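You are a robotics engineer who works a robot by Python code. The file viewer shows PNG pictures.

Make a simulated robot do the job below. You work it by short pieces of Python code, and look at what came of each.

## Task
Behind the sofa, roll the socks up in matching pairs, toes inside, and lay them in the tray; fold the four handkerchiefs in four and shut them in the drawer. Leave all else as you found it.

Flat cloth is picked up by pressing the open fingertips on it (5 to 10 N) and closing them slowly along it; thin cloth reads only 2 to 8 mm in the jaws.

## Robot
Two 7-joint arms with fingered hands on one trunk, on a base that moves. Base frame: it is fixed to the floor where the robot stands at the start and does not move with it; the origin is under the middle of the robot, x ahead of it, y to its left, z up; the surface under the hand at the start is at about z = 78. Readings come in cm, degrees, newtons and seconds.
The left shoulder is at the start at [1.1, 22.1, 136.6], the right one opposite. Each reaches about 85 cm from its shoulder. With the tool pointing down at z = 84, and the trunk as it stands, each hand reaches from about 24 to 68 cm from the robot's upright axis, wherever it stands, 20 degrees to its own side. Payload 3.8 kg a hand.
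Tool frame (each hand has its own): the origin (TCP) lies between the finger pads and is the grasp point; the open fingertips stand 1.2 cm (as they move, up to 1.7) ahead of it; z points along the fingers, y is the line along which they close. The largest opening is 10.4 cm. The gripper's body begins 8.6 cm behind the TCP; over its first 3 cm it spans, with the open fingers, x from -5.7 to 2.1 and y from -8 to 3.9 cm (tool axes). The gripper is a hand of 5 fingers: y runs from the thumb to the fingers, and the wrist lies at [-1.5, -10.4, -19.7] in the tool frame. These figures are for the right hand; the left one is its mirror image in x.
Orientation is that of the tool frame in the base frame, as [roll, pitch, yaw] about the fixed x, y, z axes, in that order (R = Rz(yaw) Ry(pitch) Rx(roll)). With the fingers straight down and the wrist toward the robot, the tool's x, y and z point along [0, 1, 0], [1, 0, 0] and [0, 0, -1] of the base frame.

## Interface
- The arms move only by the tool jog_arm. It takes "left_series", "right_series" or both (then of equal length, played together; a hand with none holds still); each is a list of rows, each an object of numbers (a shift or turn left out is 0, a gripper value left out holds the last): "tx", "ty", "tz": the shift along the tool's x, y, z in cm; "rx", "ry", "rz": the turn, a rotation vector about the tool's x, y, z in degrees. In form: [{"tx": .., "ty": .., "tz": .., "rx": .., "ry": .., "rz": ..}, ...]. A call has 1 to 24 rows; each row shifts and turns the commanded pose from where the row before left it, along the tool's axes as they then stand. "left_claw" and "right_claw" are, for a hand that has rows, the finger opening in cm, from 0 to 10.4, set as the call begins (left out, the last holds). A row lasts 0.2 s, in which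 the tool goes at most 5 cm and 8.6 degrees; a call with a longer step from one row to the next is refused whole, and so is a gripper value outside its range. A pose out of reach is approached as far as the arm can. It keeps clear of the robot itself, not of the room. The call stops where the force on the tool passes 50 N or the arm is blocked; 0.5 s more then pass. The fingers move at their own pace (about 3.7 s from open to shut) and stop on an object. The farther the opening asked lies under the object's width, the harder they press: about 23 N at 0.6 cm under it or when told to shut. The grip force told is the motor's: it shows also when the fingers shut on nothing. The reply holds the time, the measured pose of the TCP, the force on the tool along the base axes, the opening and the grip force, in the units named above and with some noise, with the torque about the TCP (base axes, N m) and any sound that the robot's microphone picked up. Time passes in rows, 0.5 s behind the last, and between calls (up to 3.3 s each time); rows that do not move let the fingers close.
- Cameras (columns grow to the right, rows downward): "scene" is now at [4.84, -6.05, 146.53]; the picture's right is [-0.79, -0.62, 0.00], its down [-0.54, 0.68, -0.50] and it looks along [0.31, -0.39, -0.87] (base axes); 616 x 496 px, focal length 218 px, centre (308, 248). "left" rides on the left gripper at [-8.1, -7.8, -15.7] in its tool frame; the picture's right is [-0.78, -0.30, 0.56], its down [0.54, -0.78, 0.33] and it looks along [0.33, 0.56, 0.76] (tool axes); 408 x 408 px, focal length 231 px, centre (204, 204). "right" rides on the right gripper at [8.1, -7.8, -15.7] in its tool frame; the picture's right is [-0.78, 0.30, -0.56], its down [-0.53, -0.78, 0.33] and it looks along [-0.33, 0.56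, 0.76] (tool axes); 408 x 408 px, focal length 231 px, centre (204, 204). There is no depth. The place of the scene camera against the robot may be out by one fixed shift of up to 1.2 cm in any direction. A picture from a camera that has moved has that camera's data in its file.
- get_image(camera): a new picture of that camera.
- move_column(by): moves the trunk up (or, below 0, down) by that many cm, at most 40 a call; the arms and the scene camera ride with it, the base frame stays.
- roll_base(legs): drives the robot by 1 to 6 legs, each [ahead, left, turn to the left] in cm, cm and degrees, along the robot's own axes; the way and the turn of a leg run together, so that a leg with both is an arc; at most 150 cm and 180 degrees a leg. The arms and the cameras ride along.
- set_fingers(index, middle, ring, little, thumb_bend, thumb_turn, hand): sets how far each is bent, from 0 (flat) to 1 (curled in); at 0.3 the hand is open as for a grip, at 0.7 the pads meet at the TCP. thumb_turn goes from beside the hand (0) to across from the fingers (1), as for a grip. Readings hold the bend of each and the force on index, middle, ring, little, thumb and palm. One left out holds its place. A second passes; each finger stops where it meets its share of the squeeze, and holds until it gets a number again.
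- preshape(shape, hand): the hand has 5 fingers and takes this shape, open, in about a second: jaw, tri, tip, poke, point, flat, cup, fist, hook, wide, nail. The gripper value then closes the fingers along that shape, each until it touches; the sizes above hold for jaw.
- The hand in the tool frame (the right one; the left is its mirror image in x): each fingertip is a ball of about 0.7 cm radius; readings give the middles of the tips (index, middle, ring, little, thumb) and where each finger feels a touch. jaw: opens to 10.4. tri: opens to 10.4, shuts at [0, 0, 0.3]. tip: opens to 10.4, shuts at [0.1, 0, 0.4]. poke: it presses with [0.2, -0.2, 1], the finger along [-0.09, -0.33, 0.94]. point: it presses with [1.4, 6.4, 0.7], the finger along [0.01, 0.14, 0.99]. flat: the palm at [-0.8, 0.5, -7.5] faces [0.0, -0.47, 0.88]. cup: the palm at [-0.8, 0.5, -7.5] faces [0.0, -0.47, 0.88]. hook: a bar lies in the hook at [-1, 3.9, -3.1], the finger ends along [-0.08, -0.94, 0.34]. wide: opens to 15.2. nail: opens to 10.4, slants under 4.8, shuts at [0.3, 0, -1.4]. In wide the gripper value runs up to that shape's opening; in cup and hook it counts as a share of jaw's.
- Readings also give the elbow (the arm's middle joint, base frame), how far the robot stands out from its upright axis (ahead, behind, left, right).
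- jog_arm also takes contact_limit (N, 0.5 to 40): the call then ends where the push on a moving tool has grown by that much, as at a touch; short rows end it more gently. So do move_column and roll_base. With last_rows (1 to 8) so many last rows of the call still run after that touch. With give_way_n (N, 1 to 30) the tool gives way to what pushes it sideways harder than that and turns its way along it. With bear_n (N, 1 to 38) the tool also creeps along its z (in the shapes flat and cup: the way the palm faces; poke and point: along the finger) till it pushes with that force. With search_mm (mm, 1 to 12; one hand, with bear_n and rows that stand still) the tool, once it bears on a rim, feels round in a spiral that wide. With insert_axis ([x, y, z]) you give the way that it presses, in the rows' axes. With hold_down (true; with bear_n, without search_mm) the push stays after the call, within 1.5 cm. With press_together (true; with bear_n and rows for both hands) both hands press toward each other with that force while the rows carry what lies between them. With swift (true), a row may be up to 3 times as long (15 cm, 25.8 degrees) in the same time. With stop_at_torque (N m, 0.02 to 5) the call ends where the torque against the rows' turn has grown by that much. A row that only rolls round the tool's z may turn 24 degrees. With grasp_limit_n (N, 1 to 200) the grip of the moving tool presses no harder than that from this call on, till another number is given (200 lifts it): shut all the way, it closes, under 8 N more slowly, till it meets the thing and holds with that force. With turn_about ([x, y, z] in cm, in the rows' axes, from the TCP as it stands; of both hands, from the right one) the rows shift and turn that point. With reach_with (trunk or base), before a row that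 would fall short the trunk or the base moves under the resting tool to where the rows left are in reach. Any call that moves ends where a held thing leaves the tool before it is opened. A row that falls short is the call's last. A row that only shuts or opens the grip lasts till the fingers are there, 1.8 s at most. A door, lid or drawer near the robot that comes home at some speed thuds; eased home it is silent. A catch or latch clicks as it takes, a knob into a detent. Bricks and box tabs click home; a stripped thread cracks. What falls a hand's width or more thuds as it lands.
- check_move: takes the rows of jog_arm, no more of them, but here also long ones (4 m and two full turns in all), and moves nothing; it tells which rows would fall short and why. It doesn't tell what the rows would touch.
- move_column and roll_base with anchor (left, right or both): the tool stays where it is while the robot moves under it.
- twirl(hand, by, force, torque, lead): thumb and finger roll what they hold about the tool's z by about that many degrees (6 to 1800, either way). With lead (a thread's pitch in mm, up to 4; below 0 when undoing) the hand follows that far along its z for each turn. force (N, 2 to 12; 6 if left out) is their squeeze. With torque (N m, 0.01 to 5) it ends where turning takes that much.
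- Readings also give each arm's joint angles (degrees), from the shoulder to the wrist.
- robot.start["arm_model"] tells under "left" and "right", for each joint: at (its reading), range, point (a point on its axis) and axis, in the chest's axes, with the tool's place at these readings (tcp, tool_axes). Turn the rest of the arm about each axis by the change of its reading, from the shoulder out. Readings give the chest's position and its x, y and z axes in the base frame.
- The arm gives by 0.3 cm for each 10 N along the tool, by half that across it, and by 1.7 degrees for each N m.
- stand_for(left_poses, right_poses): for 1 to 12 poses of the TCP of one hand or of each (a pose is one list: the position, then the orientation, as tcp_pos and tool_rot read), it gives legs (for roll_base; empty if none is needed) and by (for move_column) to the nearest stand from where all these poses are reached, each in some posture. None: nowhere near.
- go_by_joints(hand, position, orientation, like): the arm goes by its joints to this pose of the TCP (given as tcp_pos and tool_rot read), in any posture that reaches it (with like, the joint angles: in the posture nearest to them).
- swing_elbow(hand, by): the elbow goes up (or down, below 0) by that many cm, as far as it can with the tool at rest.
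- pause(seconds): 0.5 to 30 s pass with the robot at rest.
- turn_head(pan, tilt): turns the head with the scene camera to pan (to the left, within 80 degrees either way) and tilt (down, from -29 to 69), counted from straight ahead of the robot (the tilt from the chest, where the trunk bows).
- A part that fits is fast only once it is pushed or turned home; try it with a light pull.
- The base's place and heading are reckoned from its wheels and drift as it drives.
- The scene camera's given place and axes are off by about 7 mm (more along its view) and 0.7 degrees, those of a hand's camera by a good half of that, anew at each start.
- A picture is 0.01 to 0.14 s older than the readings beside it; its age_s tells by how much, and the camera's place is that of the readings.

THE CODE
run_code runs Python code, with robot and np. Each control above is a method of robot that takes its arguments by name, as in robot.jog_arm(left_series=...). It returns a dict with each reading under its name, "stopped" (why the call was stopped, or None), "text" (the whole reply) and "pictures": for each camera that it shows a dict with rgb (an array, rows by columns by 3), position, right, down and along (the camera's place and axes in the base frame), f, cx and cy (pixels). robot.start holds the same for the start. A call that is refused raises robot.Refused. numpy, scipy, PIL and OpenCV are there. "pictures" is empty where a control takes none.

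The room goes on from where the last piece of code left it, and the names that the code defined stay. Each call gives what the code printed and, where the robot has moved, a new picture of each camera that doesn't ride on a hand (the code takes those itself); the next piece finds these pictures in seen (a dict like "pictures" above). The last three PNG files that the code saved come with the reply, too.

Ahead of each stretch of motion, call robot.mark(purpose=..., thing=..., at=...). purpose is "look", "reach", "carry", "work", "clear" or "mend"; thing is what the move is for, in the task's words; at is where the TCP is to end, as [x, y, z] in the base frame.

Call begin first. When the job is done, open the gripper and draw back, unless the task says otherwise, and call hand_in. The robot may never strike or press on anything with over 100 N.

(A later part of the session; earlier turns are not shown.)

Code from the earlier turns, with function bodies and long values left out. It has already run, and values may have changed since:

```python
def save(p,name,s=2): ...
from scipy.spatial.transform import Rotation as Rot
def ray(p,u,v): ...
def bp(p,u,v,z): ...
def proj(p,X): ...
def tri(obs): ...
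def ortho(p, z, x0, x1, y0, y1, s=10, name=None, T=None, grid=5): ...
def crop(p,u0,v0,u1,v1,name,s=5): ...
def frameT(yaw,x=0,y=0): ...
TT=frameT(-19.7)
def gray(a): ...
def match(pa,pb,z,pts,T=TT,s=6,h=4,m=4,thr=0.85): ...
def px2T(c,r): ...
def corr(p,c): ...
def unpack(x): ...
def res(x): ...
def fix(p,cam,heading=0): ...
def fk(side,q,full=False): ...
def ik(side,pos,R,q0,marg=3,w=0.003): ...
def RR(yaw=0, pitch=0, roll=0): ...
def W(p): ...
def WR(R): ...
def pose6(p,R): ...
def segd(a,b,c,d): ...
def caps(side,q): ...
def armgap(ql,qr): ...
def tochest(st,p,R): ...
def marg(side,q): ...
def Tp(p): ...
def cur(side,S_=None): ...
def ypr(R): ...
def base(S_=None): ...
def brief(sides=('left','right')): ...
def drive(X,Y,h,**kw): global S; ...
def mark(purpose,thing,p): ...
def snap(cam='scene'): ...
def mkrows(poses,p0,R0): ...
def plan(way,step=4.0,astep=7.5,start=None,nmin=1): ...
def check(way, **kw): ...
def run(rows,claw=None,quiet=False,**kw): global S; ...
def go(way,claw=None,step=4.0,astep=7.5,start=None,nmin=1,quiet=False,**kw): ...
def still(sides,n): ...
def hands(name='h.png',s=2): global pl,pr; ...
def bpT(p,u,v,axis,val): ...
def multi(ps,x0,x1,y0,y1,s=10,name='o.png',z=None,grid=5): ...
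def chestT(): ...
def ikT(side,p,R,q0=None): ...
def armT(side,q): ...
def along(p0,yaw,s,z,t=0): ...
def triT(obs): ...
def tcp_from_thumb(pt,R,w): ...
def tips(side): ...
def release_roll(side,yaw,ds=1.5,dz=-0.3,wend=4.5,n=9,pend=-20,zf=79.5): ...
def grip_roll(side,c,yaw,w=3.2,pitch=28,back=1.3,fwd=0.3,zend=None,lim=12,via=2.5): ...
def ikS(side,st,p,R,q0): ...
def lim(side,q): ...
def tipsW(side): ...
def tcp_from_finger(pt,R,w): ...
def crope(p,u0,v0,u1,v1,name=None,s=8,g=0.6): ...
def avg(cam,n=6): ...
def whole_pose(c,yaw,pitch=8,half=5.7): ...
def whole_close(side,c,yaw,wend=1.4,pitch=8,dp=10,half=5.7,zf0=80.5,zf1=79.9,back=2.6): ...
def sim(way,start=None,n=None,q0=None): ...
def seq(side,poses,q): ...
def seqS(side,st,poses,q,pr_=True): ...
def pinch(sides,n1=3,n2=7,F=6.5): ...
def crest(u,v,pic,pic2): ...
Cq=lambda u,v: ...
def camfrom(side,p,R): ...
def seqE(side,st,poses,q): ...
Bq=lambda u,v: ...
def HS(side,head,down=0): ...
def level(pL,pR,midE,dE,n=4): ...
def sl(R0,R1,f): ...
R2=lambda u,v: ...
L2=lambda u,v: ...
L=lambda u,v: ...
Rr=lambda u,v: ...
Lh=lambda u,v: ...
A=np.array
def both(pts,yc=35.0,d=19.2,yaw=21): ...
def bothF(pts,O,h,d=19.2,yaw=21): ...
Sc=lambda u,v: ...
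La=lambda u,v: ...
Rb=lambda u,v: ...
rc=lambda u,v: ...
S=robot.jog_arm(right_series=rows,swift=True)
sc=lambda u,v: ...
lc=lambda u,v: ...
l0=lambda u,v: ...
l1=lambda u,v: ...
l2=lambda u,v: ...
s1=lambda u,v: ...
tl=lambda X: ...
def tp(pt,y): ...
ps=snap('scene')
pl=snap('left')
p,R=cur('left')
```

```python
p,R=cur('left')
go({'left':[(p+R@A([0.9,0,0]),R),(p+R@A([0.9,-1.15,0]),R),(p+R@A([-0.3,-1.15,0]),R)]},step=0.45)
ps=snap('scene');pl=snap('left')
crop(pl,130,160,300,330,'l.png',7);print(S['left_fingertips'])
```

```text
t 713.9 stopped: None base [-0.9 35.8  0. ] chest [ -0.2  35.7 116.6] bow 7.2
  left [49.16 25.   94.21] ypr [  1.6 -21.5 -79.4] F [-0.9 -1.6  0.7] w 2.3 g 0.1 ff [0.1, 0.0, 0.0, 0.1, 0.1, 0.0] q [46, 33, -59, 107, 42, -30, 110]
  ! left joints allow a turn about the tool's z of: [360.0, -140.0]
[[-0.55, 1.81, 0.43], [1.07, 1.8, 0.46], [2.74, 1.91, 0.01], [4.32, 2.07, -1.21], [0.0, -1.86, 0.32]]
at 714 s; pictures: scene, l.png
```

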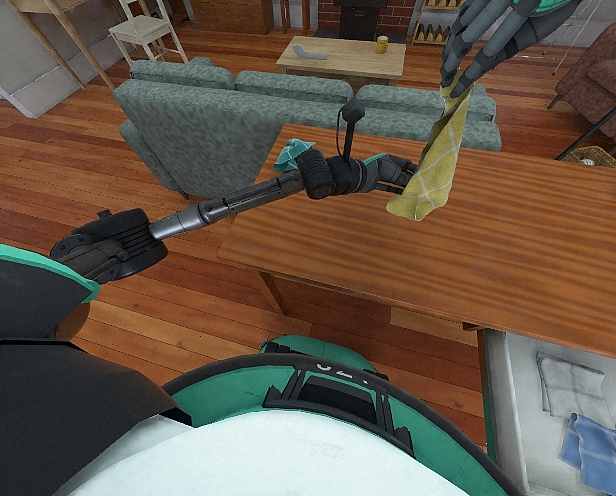

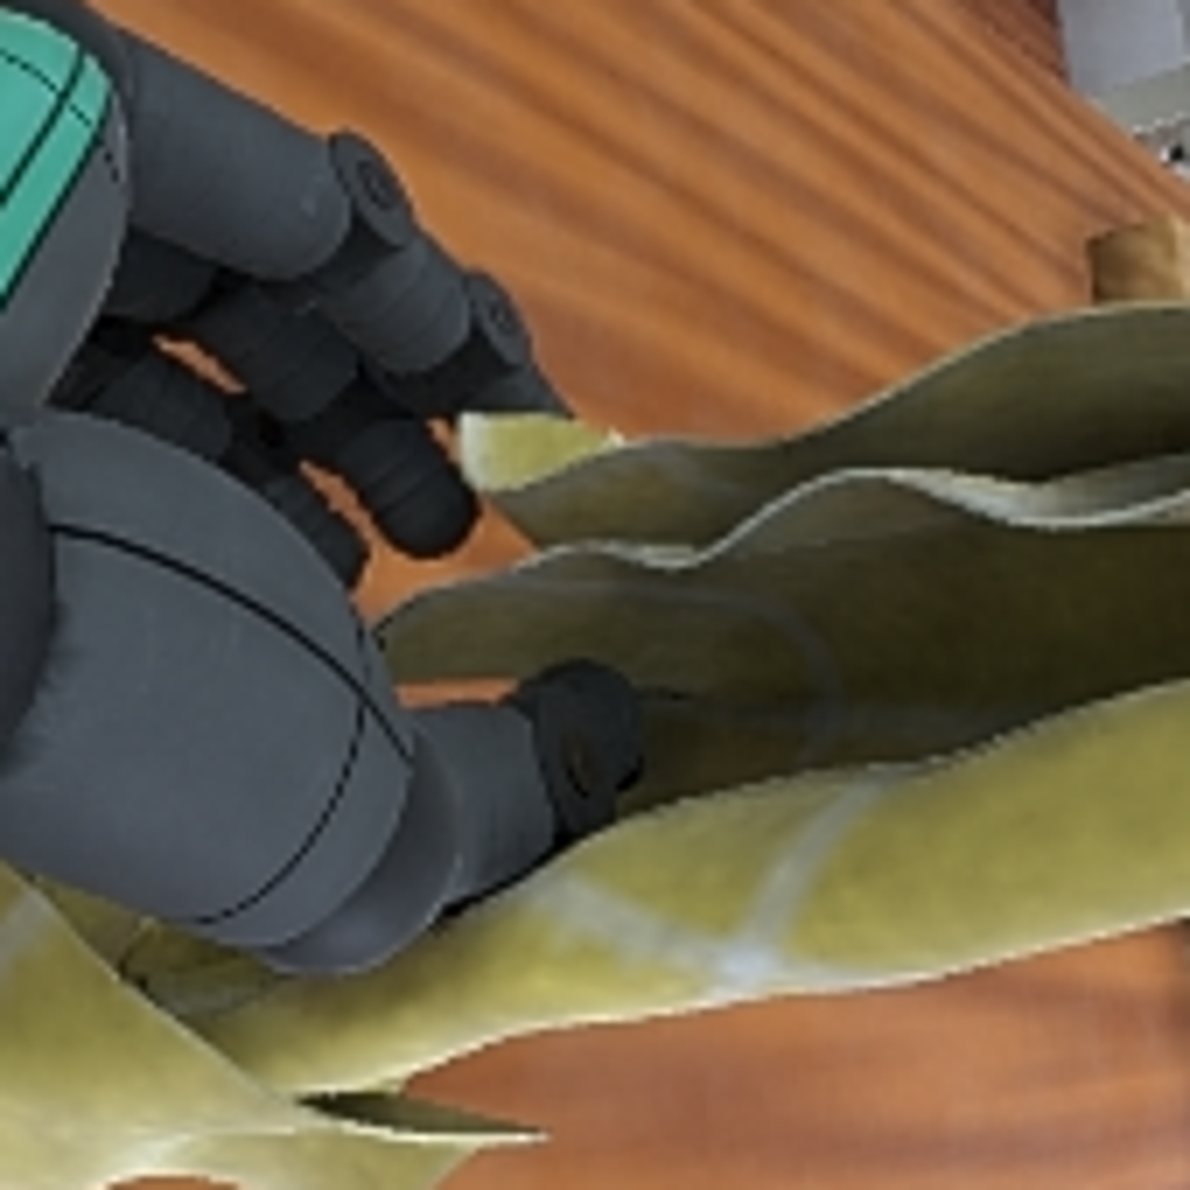

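```python
p,R=cur('left')
for nm,pts,ys in [('side',[(375,630),(440,588),(560,548),(690,560)],(-1.2,-0.8,-0.4)),('bottom',[(400,683),(520,678)],(-1.2,-0.8,-0.4)),('U',[(462,415),(468,475),(500,505),(540,548),(560,415)],(0.0,0.4,0.8,1.1))]:
    for pt in pts: print(nm,pt,[tp(pt,y) for y in ys])
crop(pl,180,200,240,260,'l.png',16)
pr=snap('right');crop(pr,0,200,230,408,'r.png',5);crop(ps,370,130,450,220,'s.png',12)
```

```text
side (375, 630) [[0.1, -1.2, -3.1], [0.5, -0.8, -2.4], [1.0, -0.4, -1.6]]
side (440, 588) [[-0.8, -1.2, -3.1], [-0.4, -0.8, -2.4], [0.0, -0.4, -1.6]]
side (560, 548) [[-1.9, -1.2, -2.5], [-1.5, -0.8, -1.8], [-1.2, -0.4, -1.0]]
side (690, 560) [[-2.4, -1.2, -0.7], [-2.1, -0.8, 0.1], [-1.8, -0.4, 1.0]]
bottom (400, 683) [[0.8, -1.2, -1.8], [1.3, -0.8, -1.0], [1.8, -0.4, -0.2]]
bottom (520, 678) [[0.2, -1.2, -0.3], [0.6, -0.8, 0.6], [1.1, -0.4, 1.5]]
U (462, 415) [[-1.9, 0.0, -3.7], [-1.6, 0.4, -3.1], [-1.3, 0.8, -2.5], [-1.1, 1.1, -2.0]]
U (468, 475) [[-1.3, 0.0, -2.7], [-0.9, 0.4, -2.0], [-0.6, 0.8, -1.4], [-0.3, 1.1, -0.9]]
U (500, 505) [[-1.1, 0.0, -1.8], [-0.7, 0.4, -1.1], [-0.4, 0.8, -0.4], [-0.1, 1.1, 0.1]]
U (540, 548) [[-0.7, 0.0, -0.5], [-0.3, 0.4, 0.3], [0.0, 0.8, 1.1], [0.3, 1.1, 1.6]]
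U (560, 415) [[-2.5, 0.0, -2.7], [-2.2, 0.4, -2.0], [-1.9, 0.8, -1.4], [-1.7, 1.1, -0.9]]
at 714 s; pictures: l.png, r.png, s.png
```

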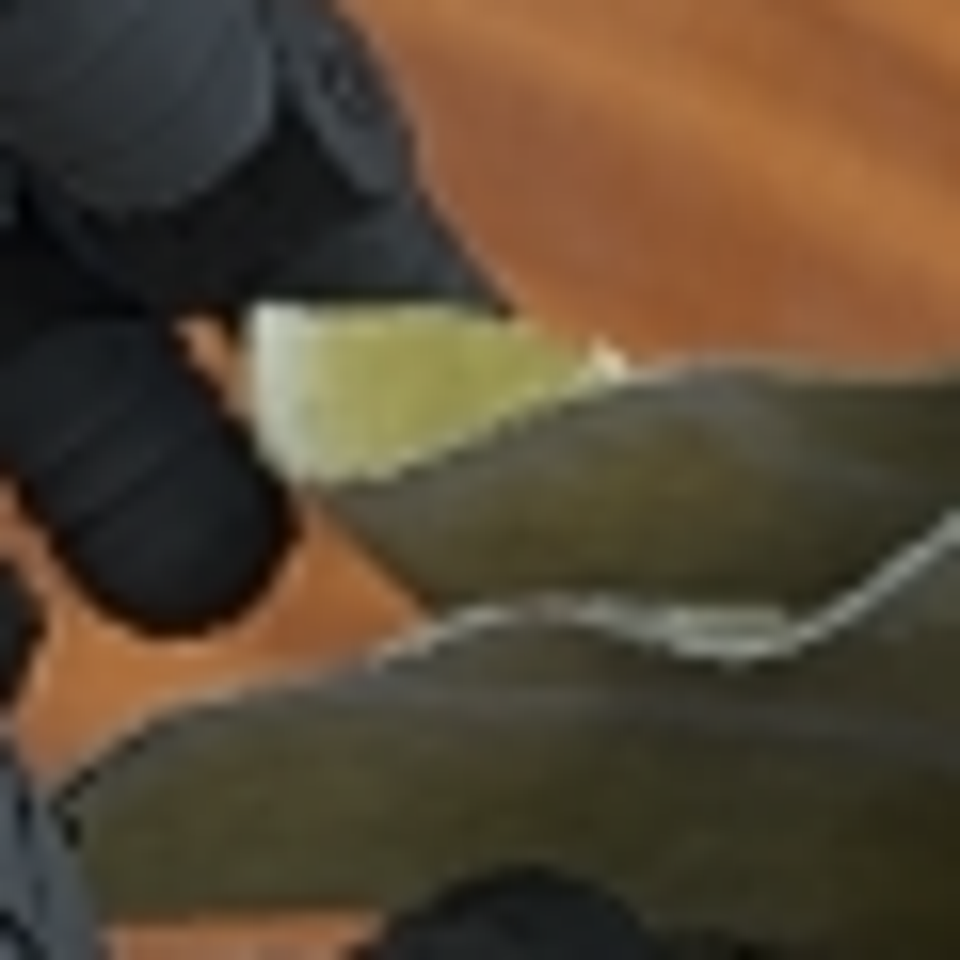

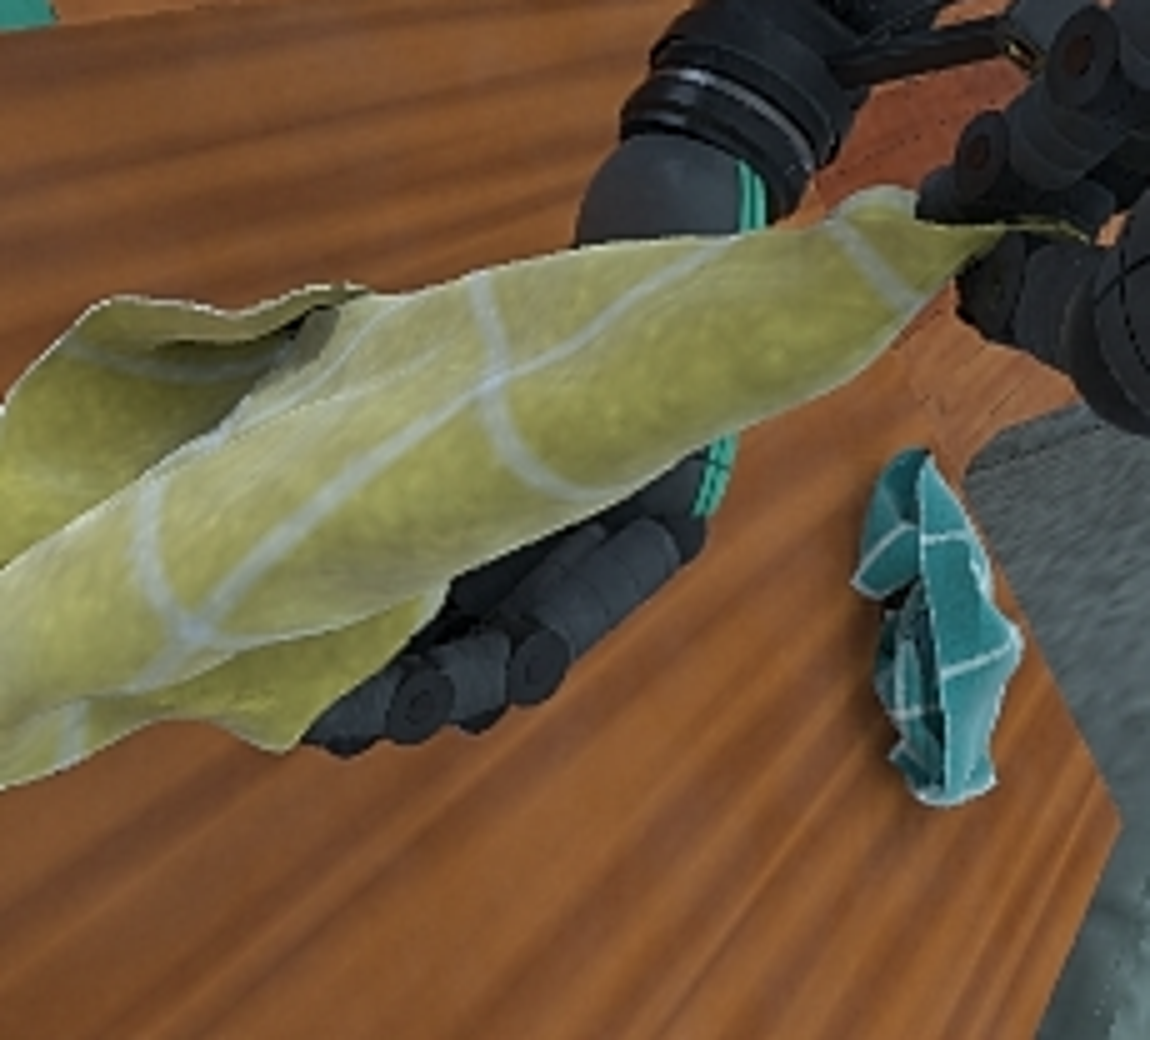

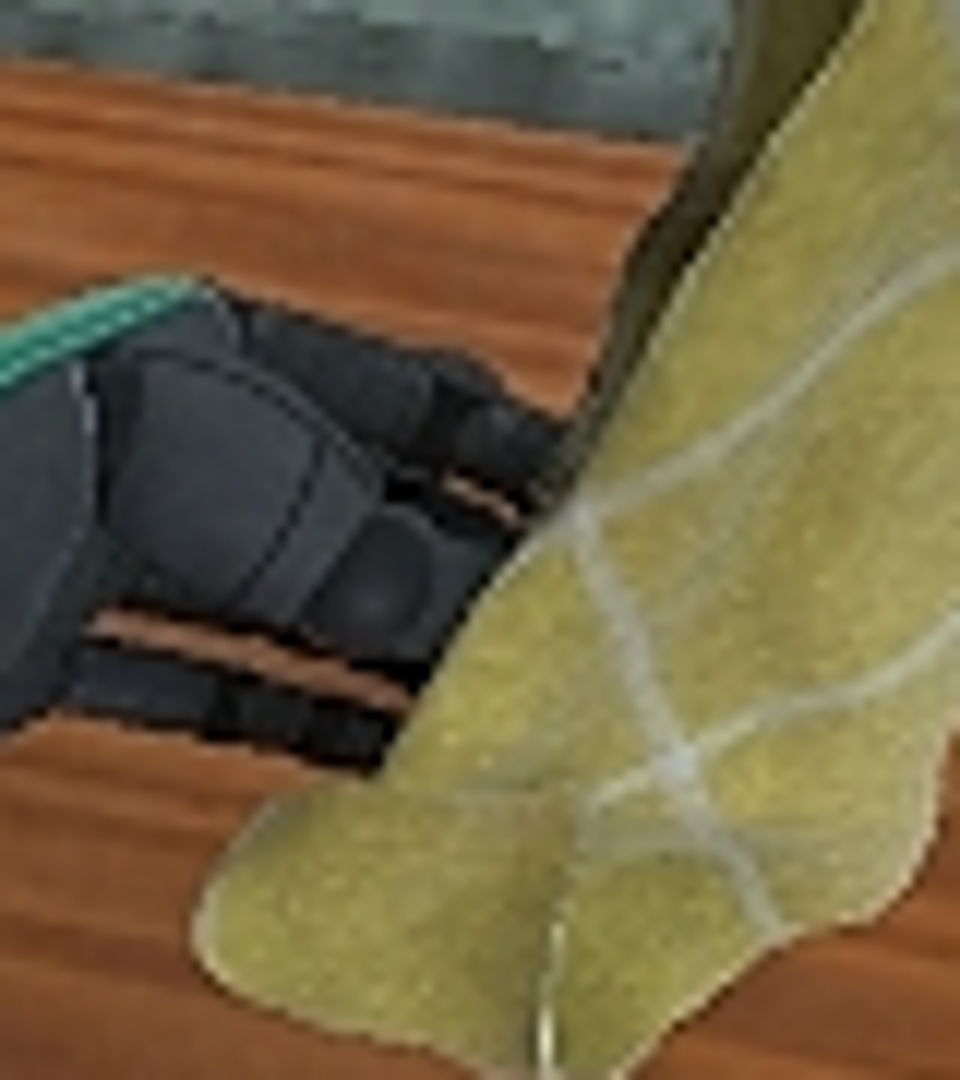

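```python
run(still(['left'],5),claw={'left':0},grasp_limit_n=13,quiet=True)
print(S['left_fingertips'])
p,R=cur('left')
mark('work','yellow handkerchief (spread by two corners)',(48.5,34,95))
go({'left':[(A((48.8,34,95)),HS('left',-88,15)@Rot.from_euler('z',-10,degrees=True).as_matrix())]},step=2.5)
print(S['left_fingertips'],S['right_fingertips'])
ps=snap('scene');pl=snap('left')
crop(pl,130,130,408,400,'l.png',4);crop(ps,300,60,500,240,'s.png',5)
```

```text
[[-0.8, 0.31, 0.52], [1.12, -0.09, 0.4], [2.67, 0.02, 0.09], [4.38, 0.23, -1.26], [-0.06, -0.94, 0.31]]
t 718.1 stopped: None base [-0.9 35.8  0. ] chest [ -0.2  35.8 116.6] bow 7.2
  left [48.78 34.02 95.07] ypr [  4.5  -9.7 -74.7] F [-0.9 -2.6  2.6] w 0.0 g 12.8 ff [0.0, 0.0, 0.0, 0.1, 0.0, 0.0] q [43, 50, -57, 117, 40, -22, 106]
  ! left joints allow a turn about the tool's z of: [360.0, -160.0]
[[-0.8, 0.31, 0.52], [1.12, -0.09, 0.4], [2.67, 0.02, 0.09], [4.38, 0.23, -1.26], [-0.17, -0.82, 0.29]] [[0.8, 0.01, 0.37], [-1.08, 0.45, 0.56], [-2.68, -0.03, -0.03], [-4.37, 0.11, -1.18], [-0.41, -0.63, 0.31]]
at 720 s; pictures: scene, l.png, s.png
```

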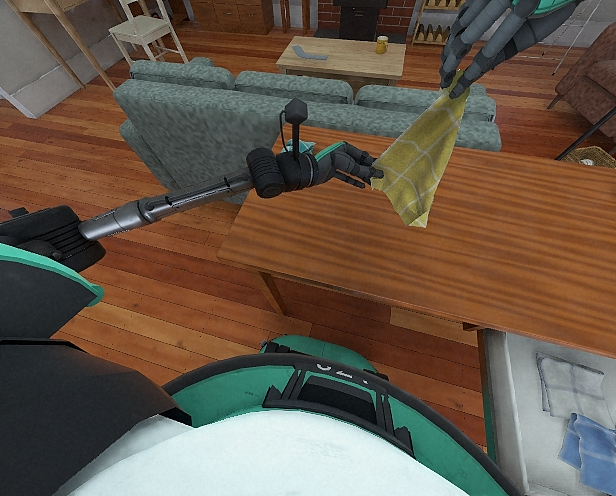

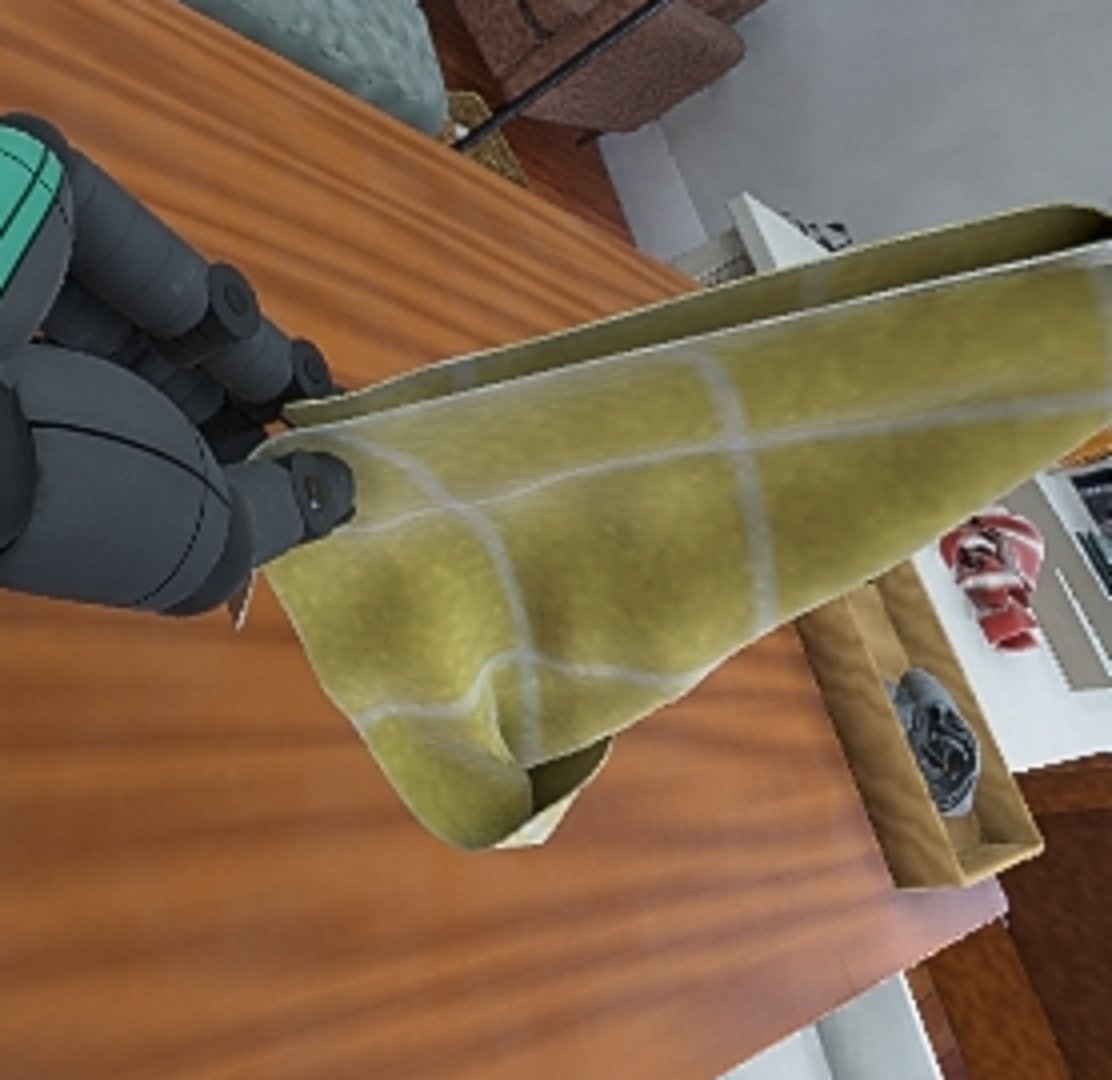

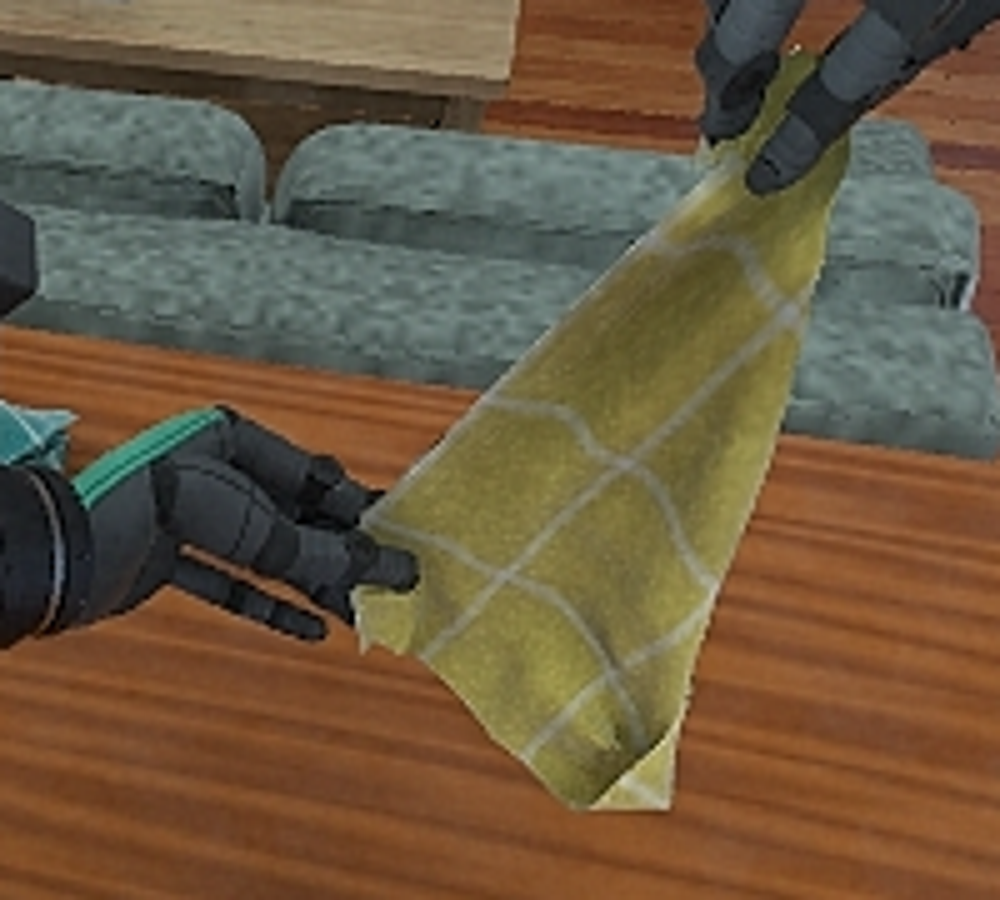

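```python
pL,RL=cur('left');pR,R_=cur('right')
lv=level(pL,pR,(48,33,107),16.4,4)
RL1=RR(-15,0,-20);RR1=RR(45,45,10)
way={'left':[(a,sl(RL,RL1,(i+1)/4)) for i,(a,b) in enumerate(lv)],'right':[(b,sl(R_,RR1,(i+1)/4)) for i,(a,b) in enumerate(lv)]}
Q=sim(way,n=2)
print([(a.round(1),b.round(1)) for a,b in lv])
```

```text
0 l [49. 35. 96.] e0.0 26j4 [ 49  53 -60 118  46 -25 100] r [ 48.  27. 111.] e0.0 24j5 [ 90  43 -65  79 140 -87 -83] gap 12.8
 2 l [49. 37. 98.] e0.0 25j4 [ 58  56 -63 119  58 -32  88] r [ 48.  26. 111.] e0.0 22j5 [ 86  52 -64  89 142 -74 -77] gap 12.8
 4 l [ 48.  39. 100.] e0.0 24j4 [ 66  58 -63 120  66 -41  77] r [ 48.  25. 110.] e0.0 19j5 [ 81  61 -63  98 145 -60 -72] gap 12.9
 6 l [ 48.  40. 102.] e0.0 24j4 [ 73  57 -63 120  71 -52  69] r [ 48.  25. 109.] e0.0 18j5 [ 76  69 -63 107 146 -45 -67] gap 12.8
 8 l [ 48.  41. 104.] e0.0 26j4 [ 80  54 -63 118  73 -62  63] r [ 48.  25. 108.] e0.0 17j5 [ 73  75 -65 117 147 -28 -61] gap 12.7
10 l [ 48.  41. 107.] e0.0 28j4 [ 87  50 -63 116  75 -72  57] r [ 48.  25. 107.] e0.0 19j4 [ 77  80 -74 125 138 -10 -46] gap 12.5
10 l [ 48.  41. 107.] e0.0 28j4 [ 87  50 -63 116  75 -72  57] r [ 48.  25. 107.] e0.0 19j4 [ 77  80 -74 125 138 -10 -46] gap 12.5
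[(array([48.6, 36.7, 97.4]), array([ 48. ,  26.3, 110.6])), (array([ 48.4,  38.9, 100.3]), array([ 48. ,  25.2, 109.7])), (array([ 48.2,  40.4, 103.5]), array([ 48. ,  24.6, 108.5])), (array([ 48. ,  41.2, 107. ]), array([ 48. ,  24.8, 107. ]))]
at 720 s; pictures: none, as the robot has not moved
```

```python
RL1=RR(-15,0,-20);RR1=RR(45,28,5)
way={'left':[(a,sl(RL,RL1,(i+1)/4)) for i,(a,b) in enumerate(lv)],'right':[(b,sl(R_,RR1,(i+1)/4)) for i,(a,b) in enumerate(lv)]}
mark('work','yellow handkerchief (spread by two corners)',(48,41.2,107))
go(way)
print(S['left_fingertips'],S['right_fingertips'])
ps=snap('scene');hands('h.png',2);crop(ps,280,40,520,250,'s.png',5)
```

```text
t 723.0 stopped: None base [-0.9 35.8  0. ] chest [ -0.3  35.7 116.7] bow 7.1
  left [ 47.9   41.15 106.93] ypr [-14.6  -0.  -20.1] F [-0.3 -3.4 -0.4] w 0.0 g 12.6 ff [0.1, 0.0, 0.0, 0.1, 0.0, 0.0] q [89, 51, -66, 117, 75, -71, 58]
  right [ 48.04  24.77 107.08] ypr [45.4 27.9  4.8] F [0.1 2.2 0.6] w 0.0 g 12.2 ff [0.0, 0.0, 0.1, 0.1, 0.0, 0.1] q [93, 75, -80, 125, 91, -31, 6]
  ! left joints allow a turn about the tool's z of: [190.0, -160.0]
  ! right joints allow a turn about the tool's z of: [0.0, 0.0]
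[[-0.86, 0.67, 0.48], [1.12, -0.09, 0.4], [2.67, 0.02, 0.09], [4.38, 0.23, -1.26], [-0.15, -0.73, 0.3]] [[0.95, 0.01, 0.29], [-1.08, 0.45, 0.56], [-2.68, -0.03, -0.03], [-4.37, 0.11, -1.18], [-0.31, -0.64, 0.3]]
at 724 s; pictures: scene, h.png, s.png
```

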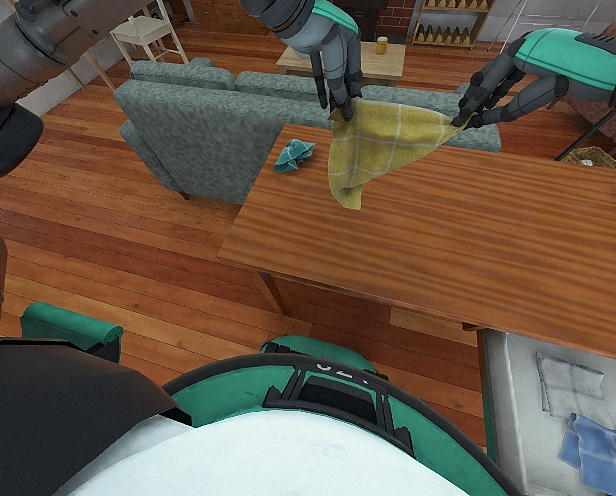

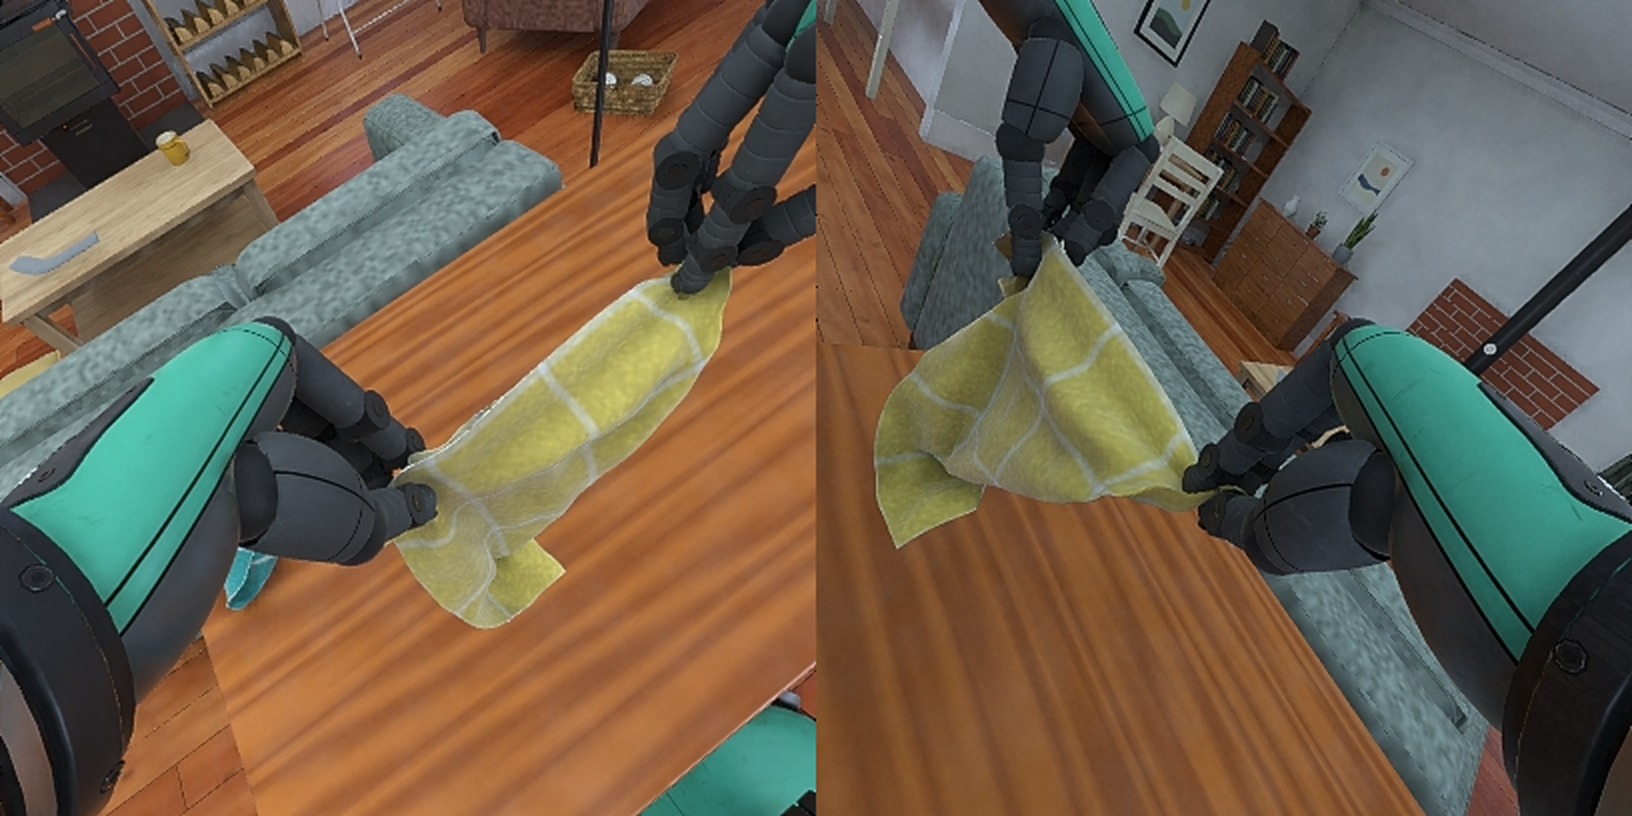

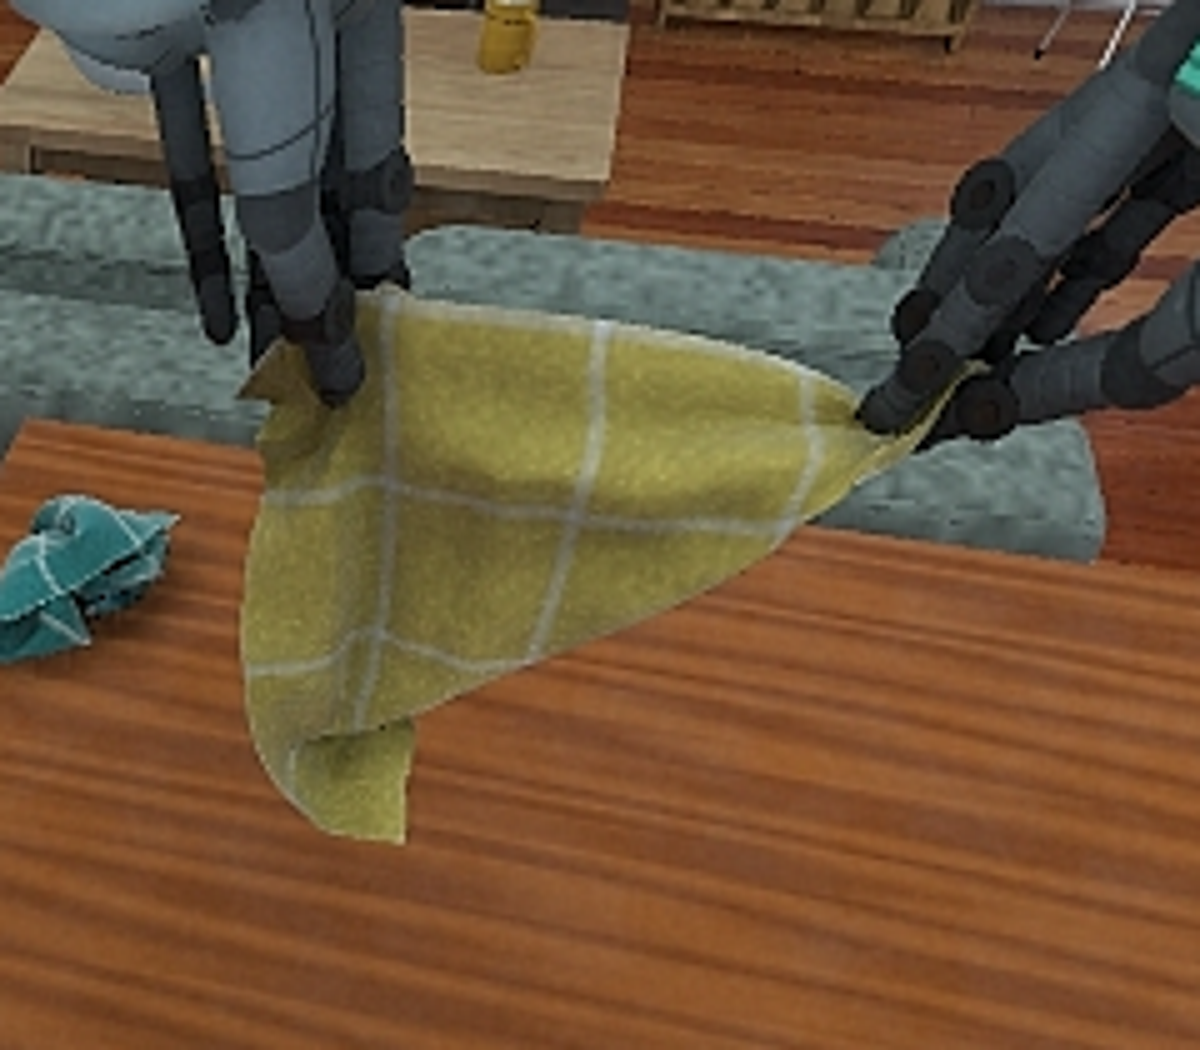

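```python
print([l for l in S['text'].split('\n') if l.startswith('left_fing') or 'touch' in l])
pL,RL=cur('left');pR,R_=cur('right')
mark('mend','yellow handkerchief (free the extra corner)',(48,40.1,107))
go({'left':[(A((48,40.1,107)),RL)]},nmin=2)
print([l for l in S['text'].split('\n') if l.startswith('left_fing') or 'touch' in l])
```

```text
['left_finger forces: [0.1, 0.0, 0.0, 0.1, 0.0, 0.0]', 'left_fingertips: [[-0.86, 0.67, 0.48], [1.12, -0.09, 0.4], [2.67, 0.02, 0.09], [4.38, 0.23, -1.26], [-0.15, -0.73, 0.3]]']
t 724.7 stopped: None base [-0.9 35.8  0. ] chest [ -0.2  35.7 116.7] bow 7.2
  left [ 48.07  40.12 106.94] ypr [-14.7  -0.1 -20.2] F [-0.3 -0.6  0. ] w 0.0 g 12.9 ff [0.1, 0.0, 0.0, 0.0, 0.0, 0.0] q [89, 49, -66, 116, 74, -71, 59]
  ! left joints allow a turn about the tool's z of: [190.0, -160.0]
['left_finger forces: [0.1, 0.0, 0.0, 0.0, 0.0, 0.0]', 'left_fingertips: [[-0.87, 0.44, 0.52], [1.12, -0.09, 0.4], [2.67, 0.02, 0.09], [4.38, 0.23, -1.26], [-0.15, -0.73, 0.3]]']
at 725 s; pictures: scene
```

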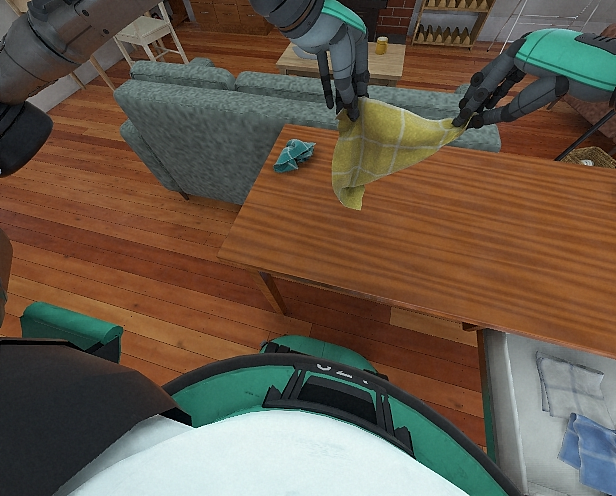

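```python
S=robot.set_fingers(index=0.6,hand='left');brief()
print([l for l in S['text'].split('\n') if l.startswith('left_fing') or 'touch' in l or 'bend' in l])
ps=snap('scene');hands('h.png',2);crop(ps,280,40,520,250,'s.png',5)
```

```text
t 726.3 stopped: None base [-0.9 35.8  0. ] chest [ -0.2  35.8 116.7] bow 7.2
  left [ 48.05  40.12 106.95] ypr [-14.7  -0.  -20.3] F [-0.3 -0.5  0. ] w 0.31 g 0.1 ff [0.0, 0.1, 0.1, 0.0, 0.0, 0.0] q [89, 49, -66, 116, 74, -71, 59]
  right [ 48.04  24.72 107.05] ypr [45.4 27.8  4.8] F [ 0.3 -0.1  0.3] w 0.0 g 12.3 ff [0.0, 0.1, 0.1, 0.0, 0.0, 0.0] q [93, 75, -80, 125, 91, -31, 6]
['left_bend: [0.52, 0.72, 0.72, 0.72, 0.75, 1.0]', 'left_finger forces: [0.0, 0.1, 0.1, 0.0, 0.0, 0.0]', 'left_fingertips: [[-0.62, 2.33, 0.79], [1.03, -0.29, 0.33], [2.67, 0.02, 0.09], [4.38, 0.23, -1.26], [-0.34, 0.77, -0.17]]', 'right_bend: [0.71, 0.7, 0.72, 0.72, 0.7, 1.0]']
at 727 s; pictures: scene, h.png, s.png
```

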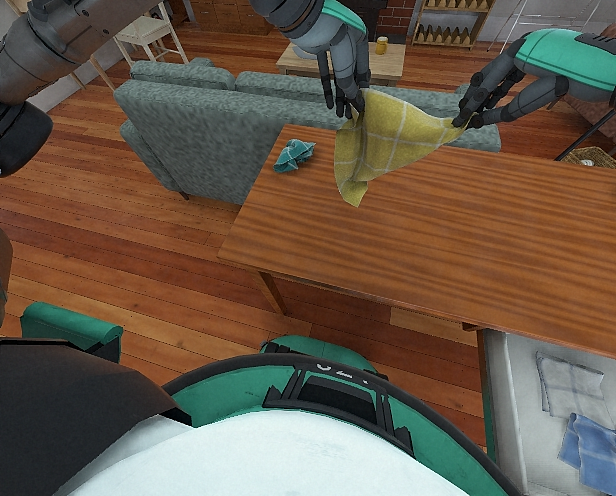

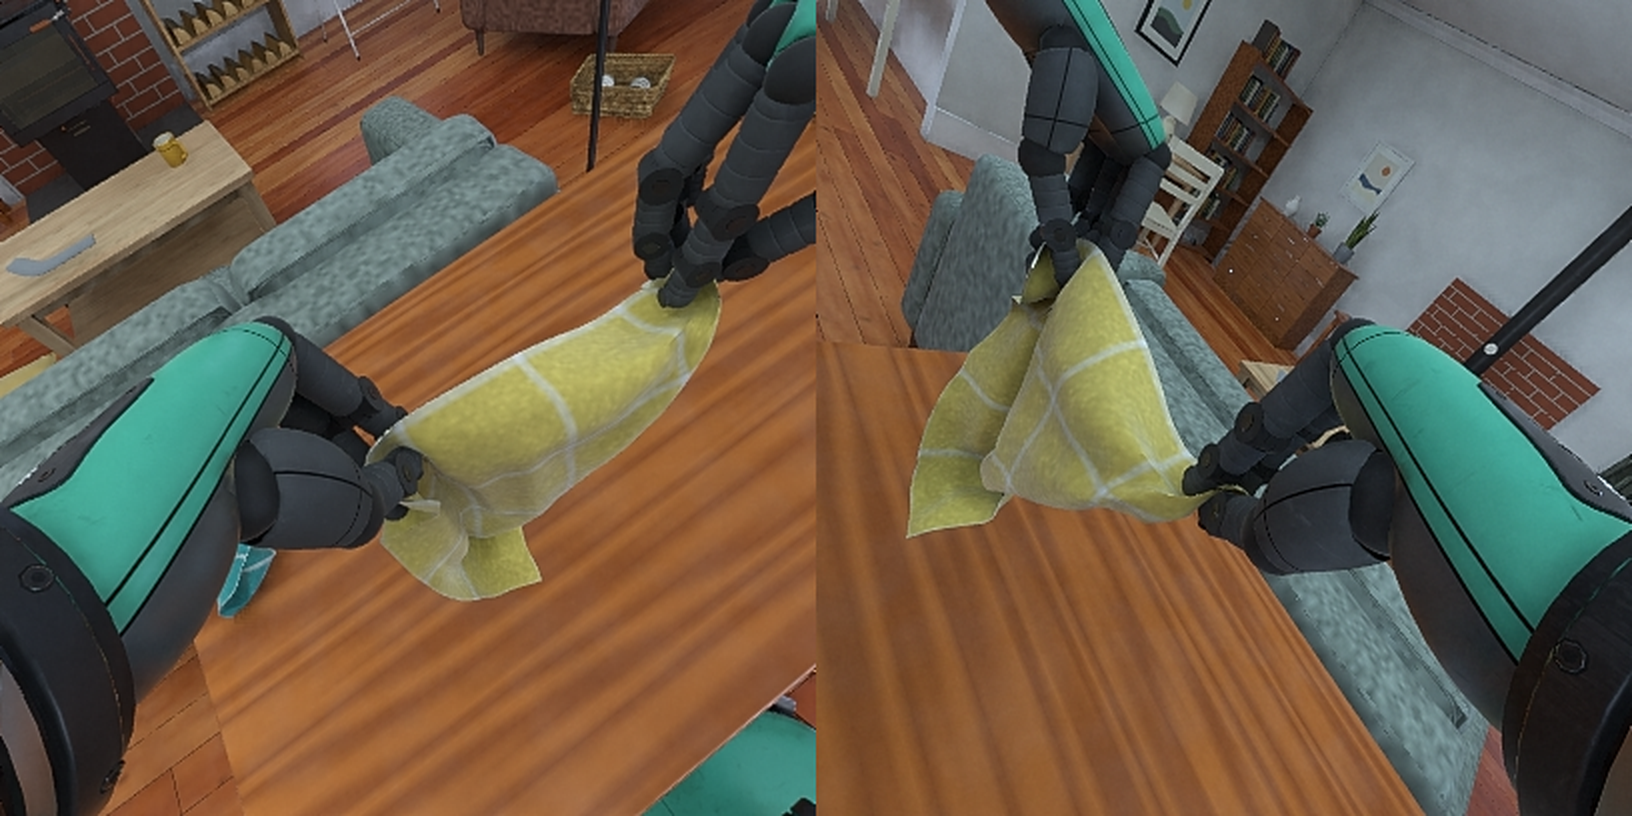

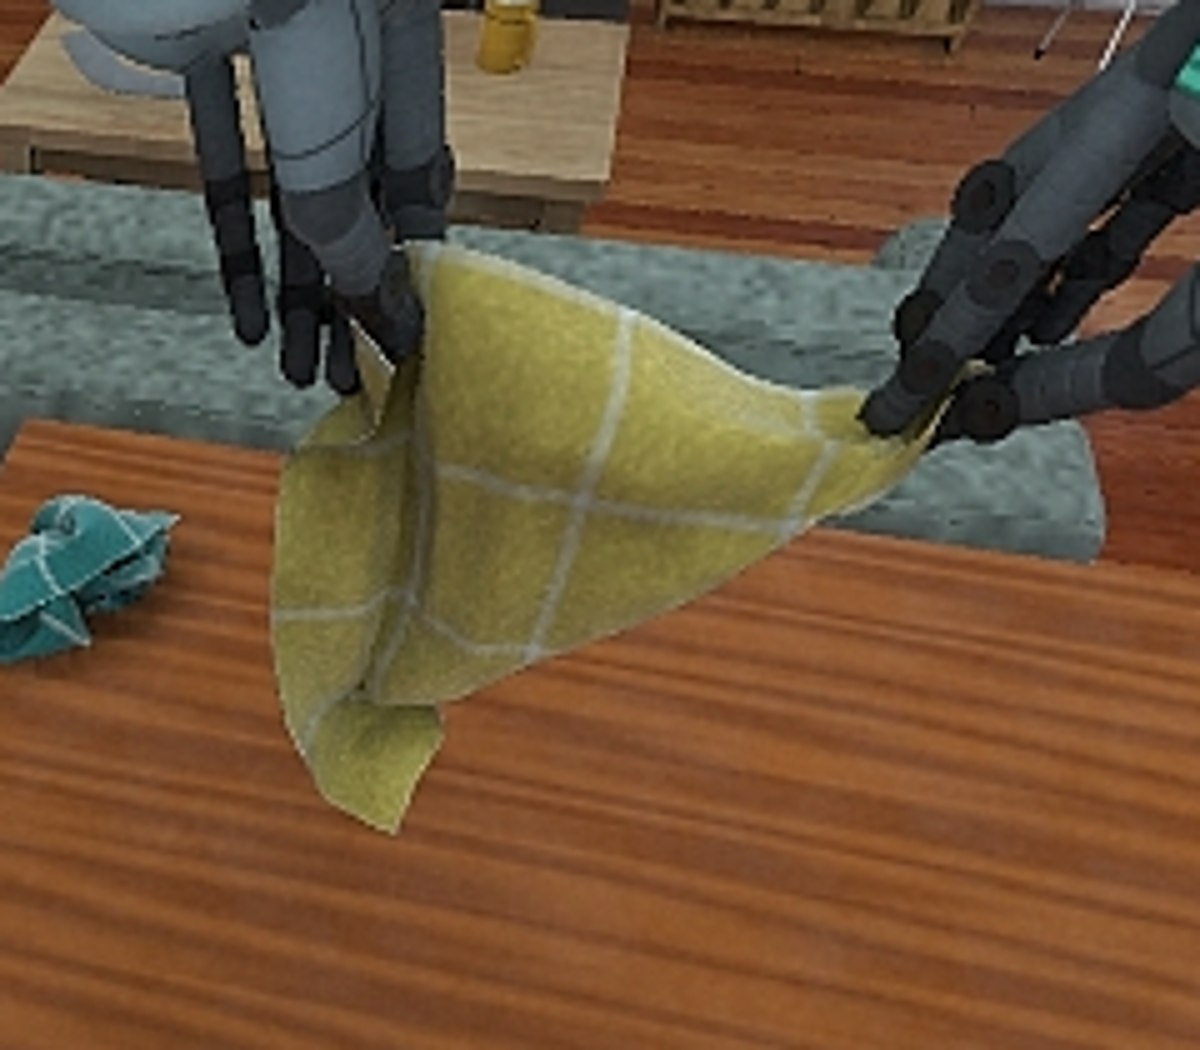

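```python
S=robot.set_fingers(index=0.42,hand='left');brief(['left'])
print([l for l in S['text'].split('\n') if l.startswith('left_fing') or 'touch' in l or 'bend' in l])
ps=snap('scene');hands('h.png',2);crop(ps,280,40,520,250,'s.png',5)
```

```text
t 728.2 stopped: None base [-0.9 35.8  0. ] chest [ -0.2  35.8 116.7] bow 7.2
  left [ 48.05  40.12 106.95] ypr [-14.7  -0.  -20.3] F [-0.4 -0.7  0.1] w 0.86 g 0.0 ff [0.1, 0.1, 0.0, 0.0, 0.0, 0.0] q [89, 49, -66, 116, 74, -71, 59]
['left_bend: [0.47, 0.73, 0.72, 0.72, 0.76, 1.0]', 'left_finger forces: [0.1, 0.1, 0.0, 0.0, 0.0, 0.0]', 'left_fingertips: [[-0.48, 3.08, 0.77], [1.03, -0.29, 0.33], [2.67, 0.02, 0.09], [4.38, 0.23, -1.26], [-0.43, 0.99, -0.26]]', 'right_bend: [0.71, 0.7, 0.72, 0.72, 0.7, 1.0]']
at 730 s; pictures: scene, h.png, s.png
```

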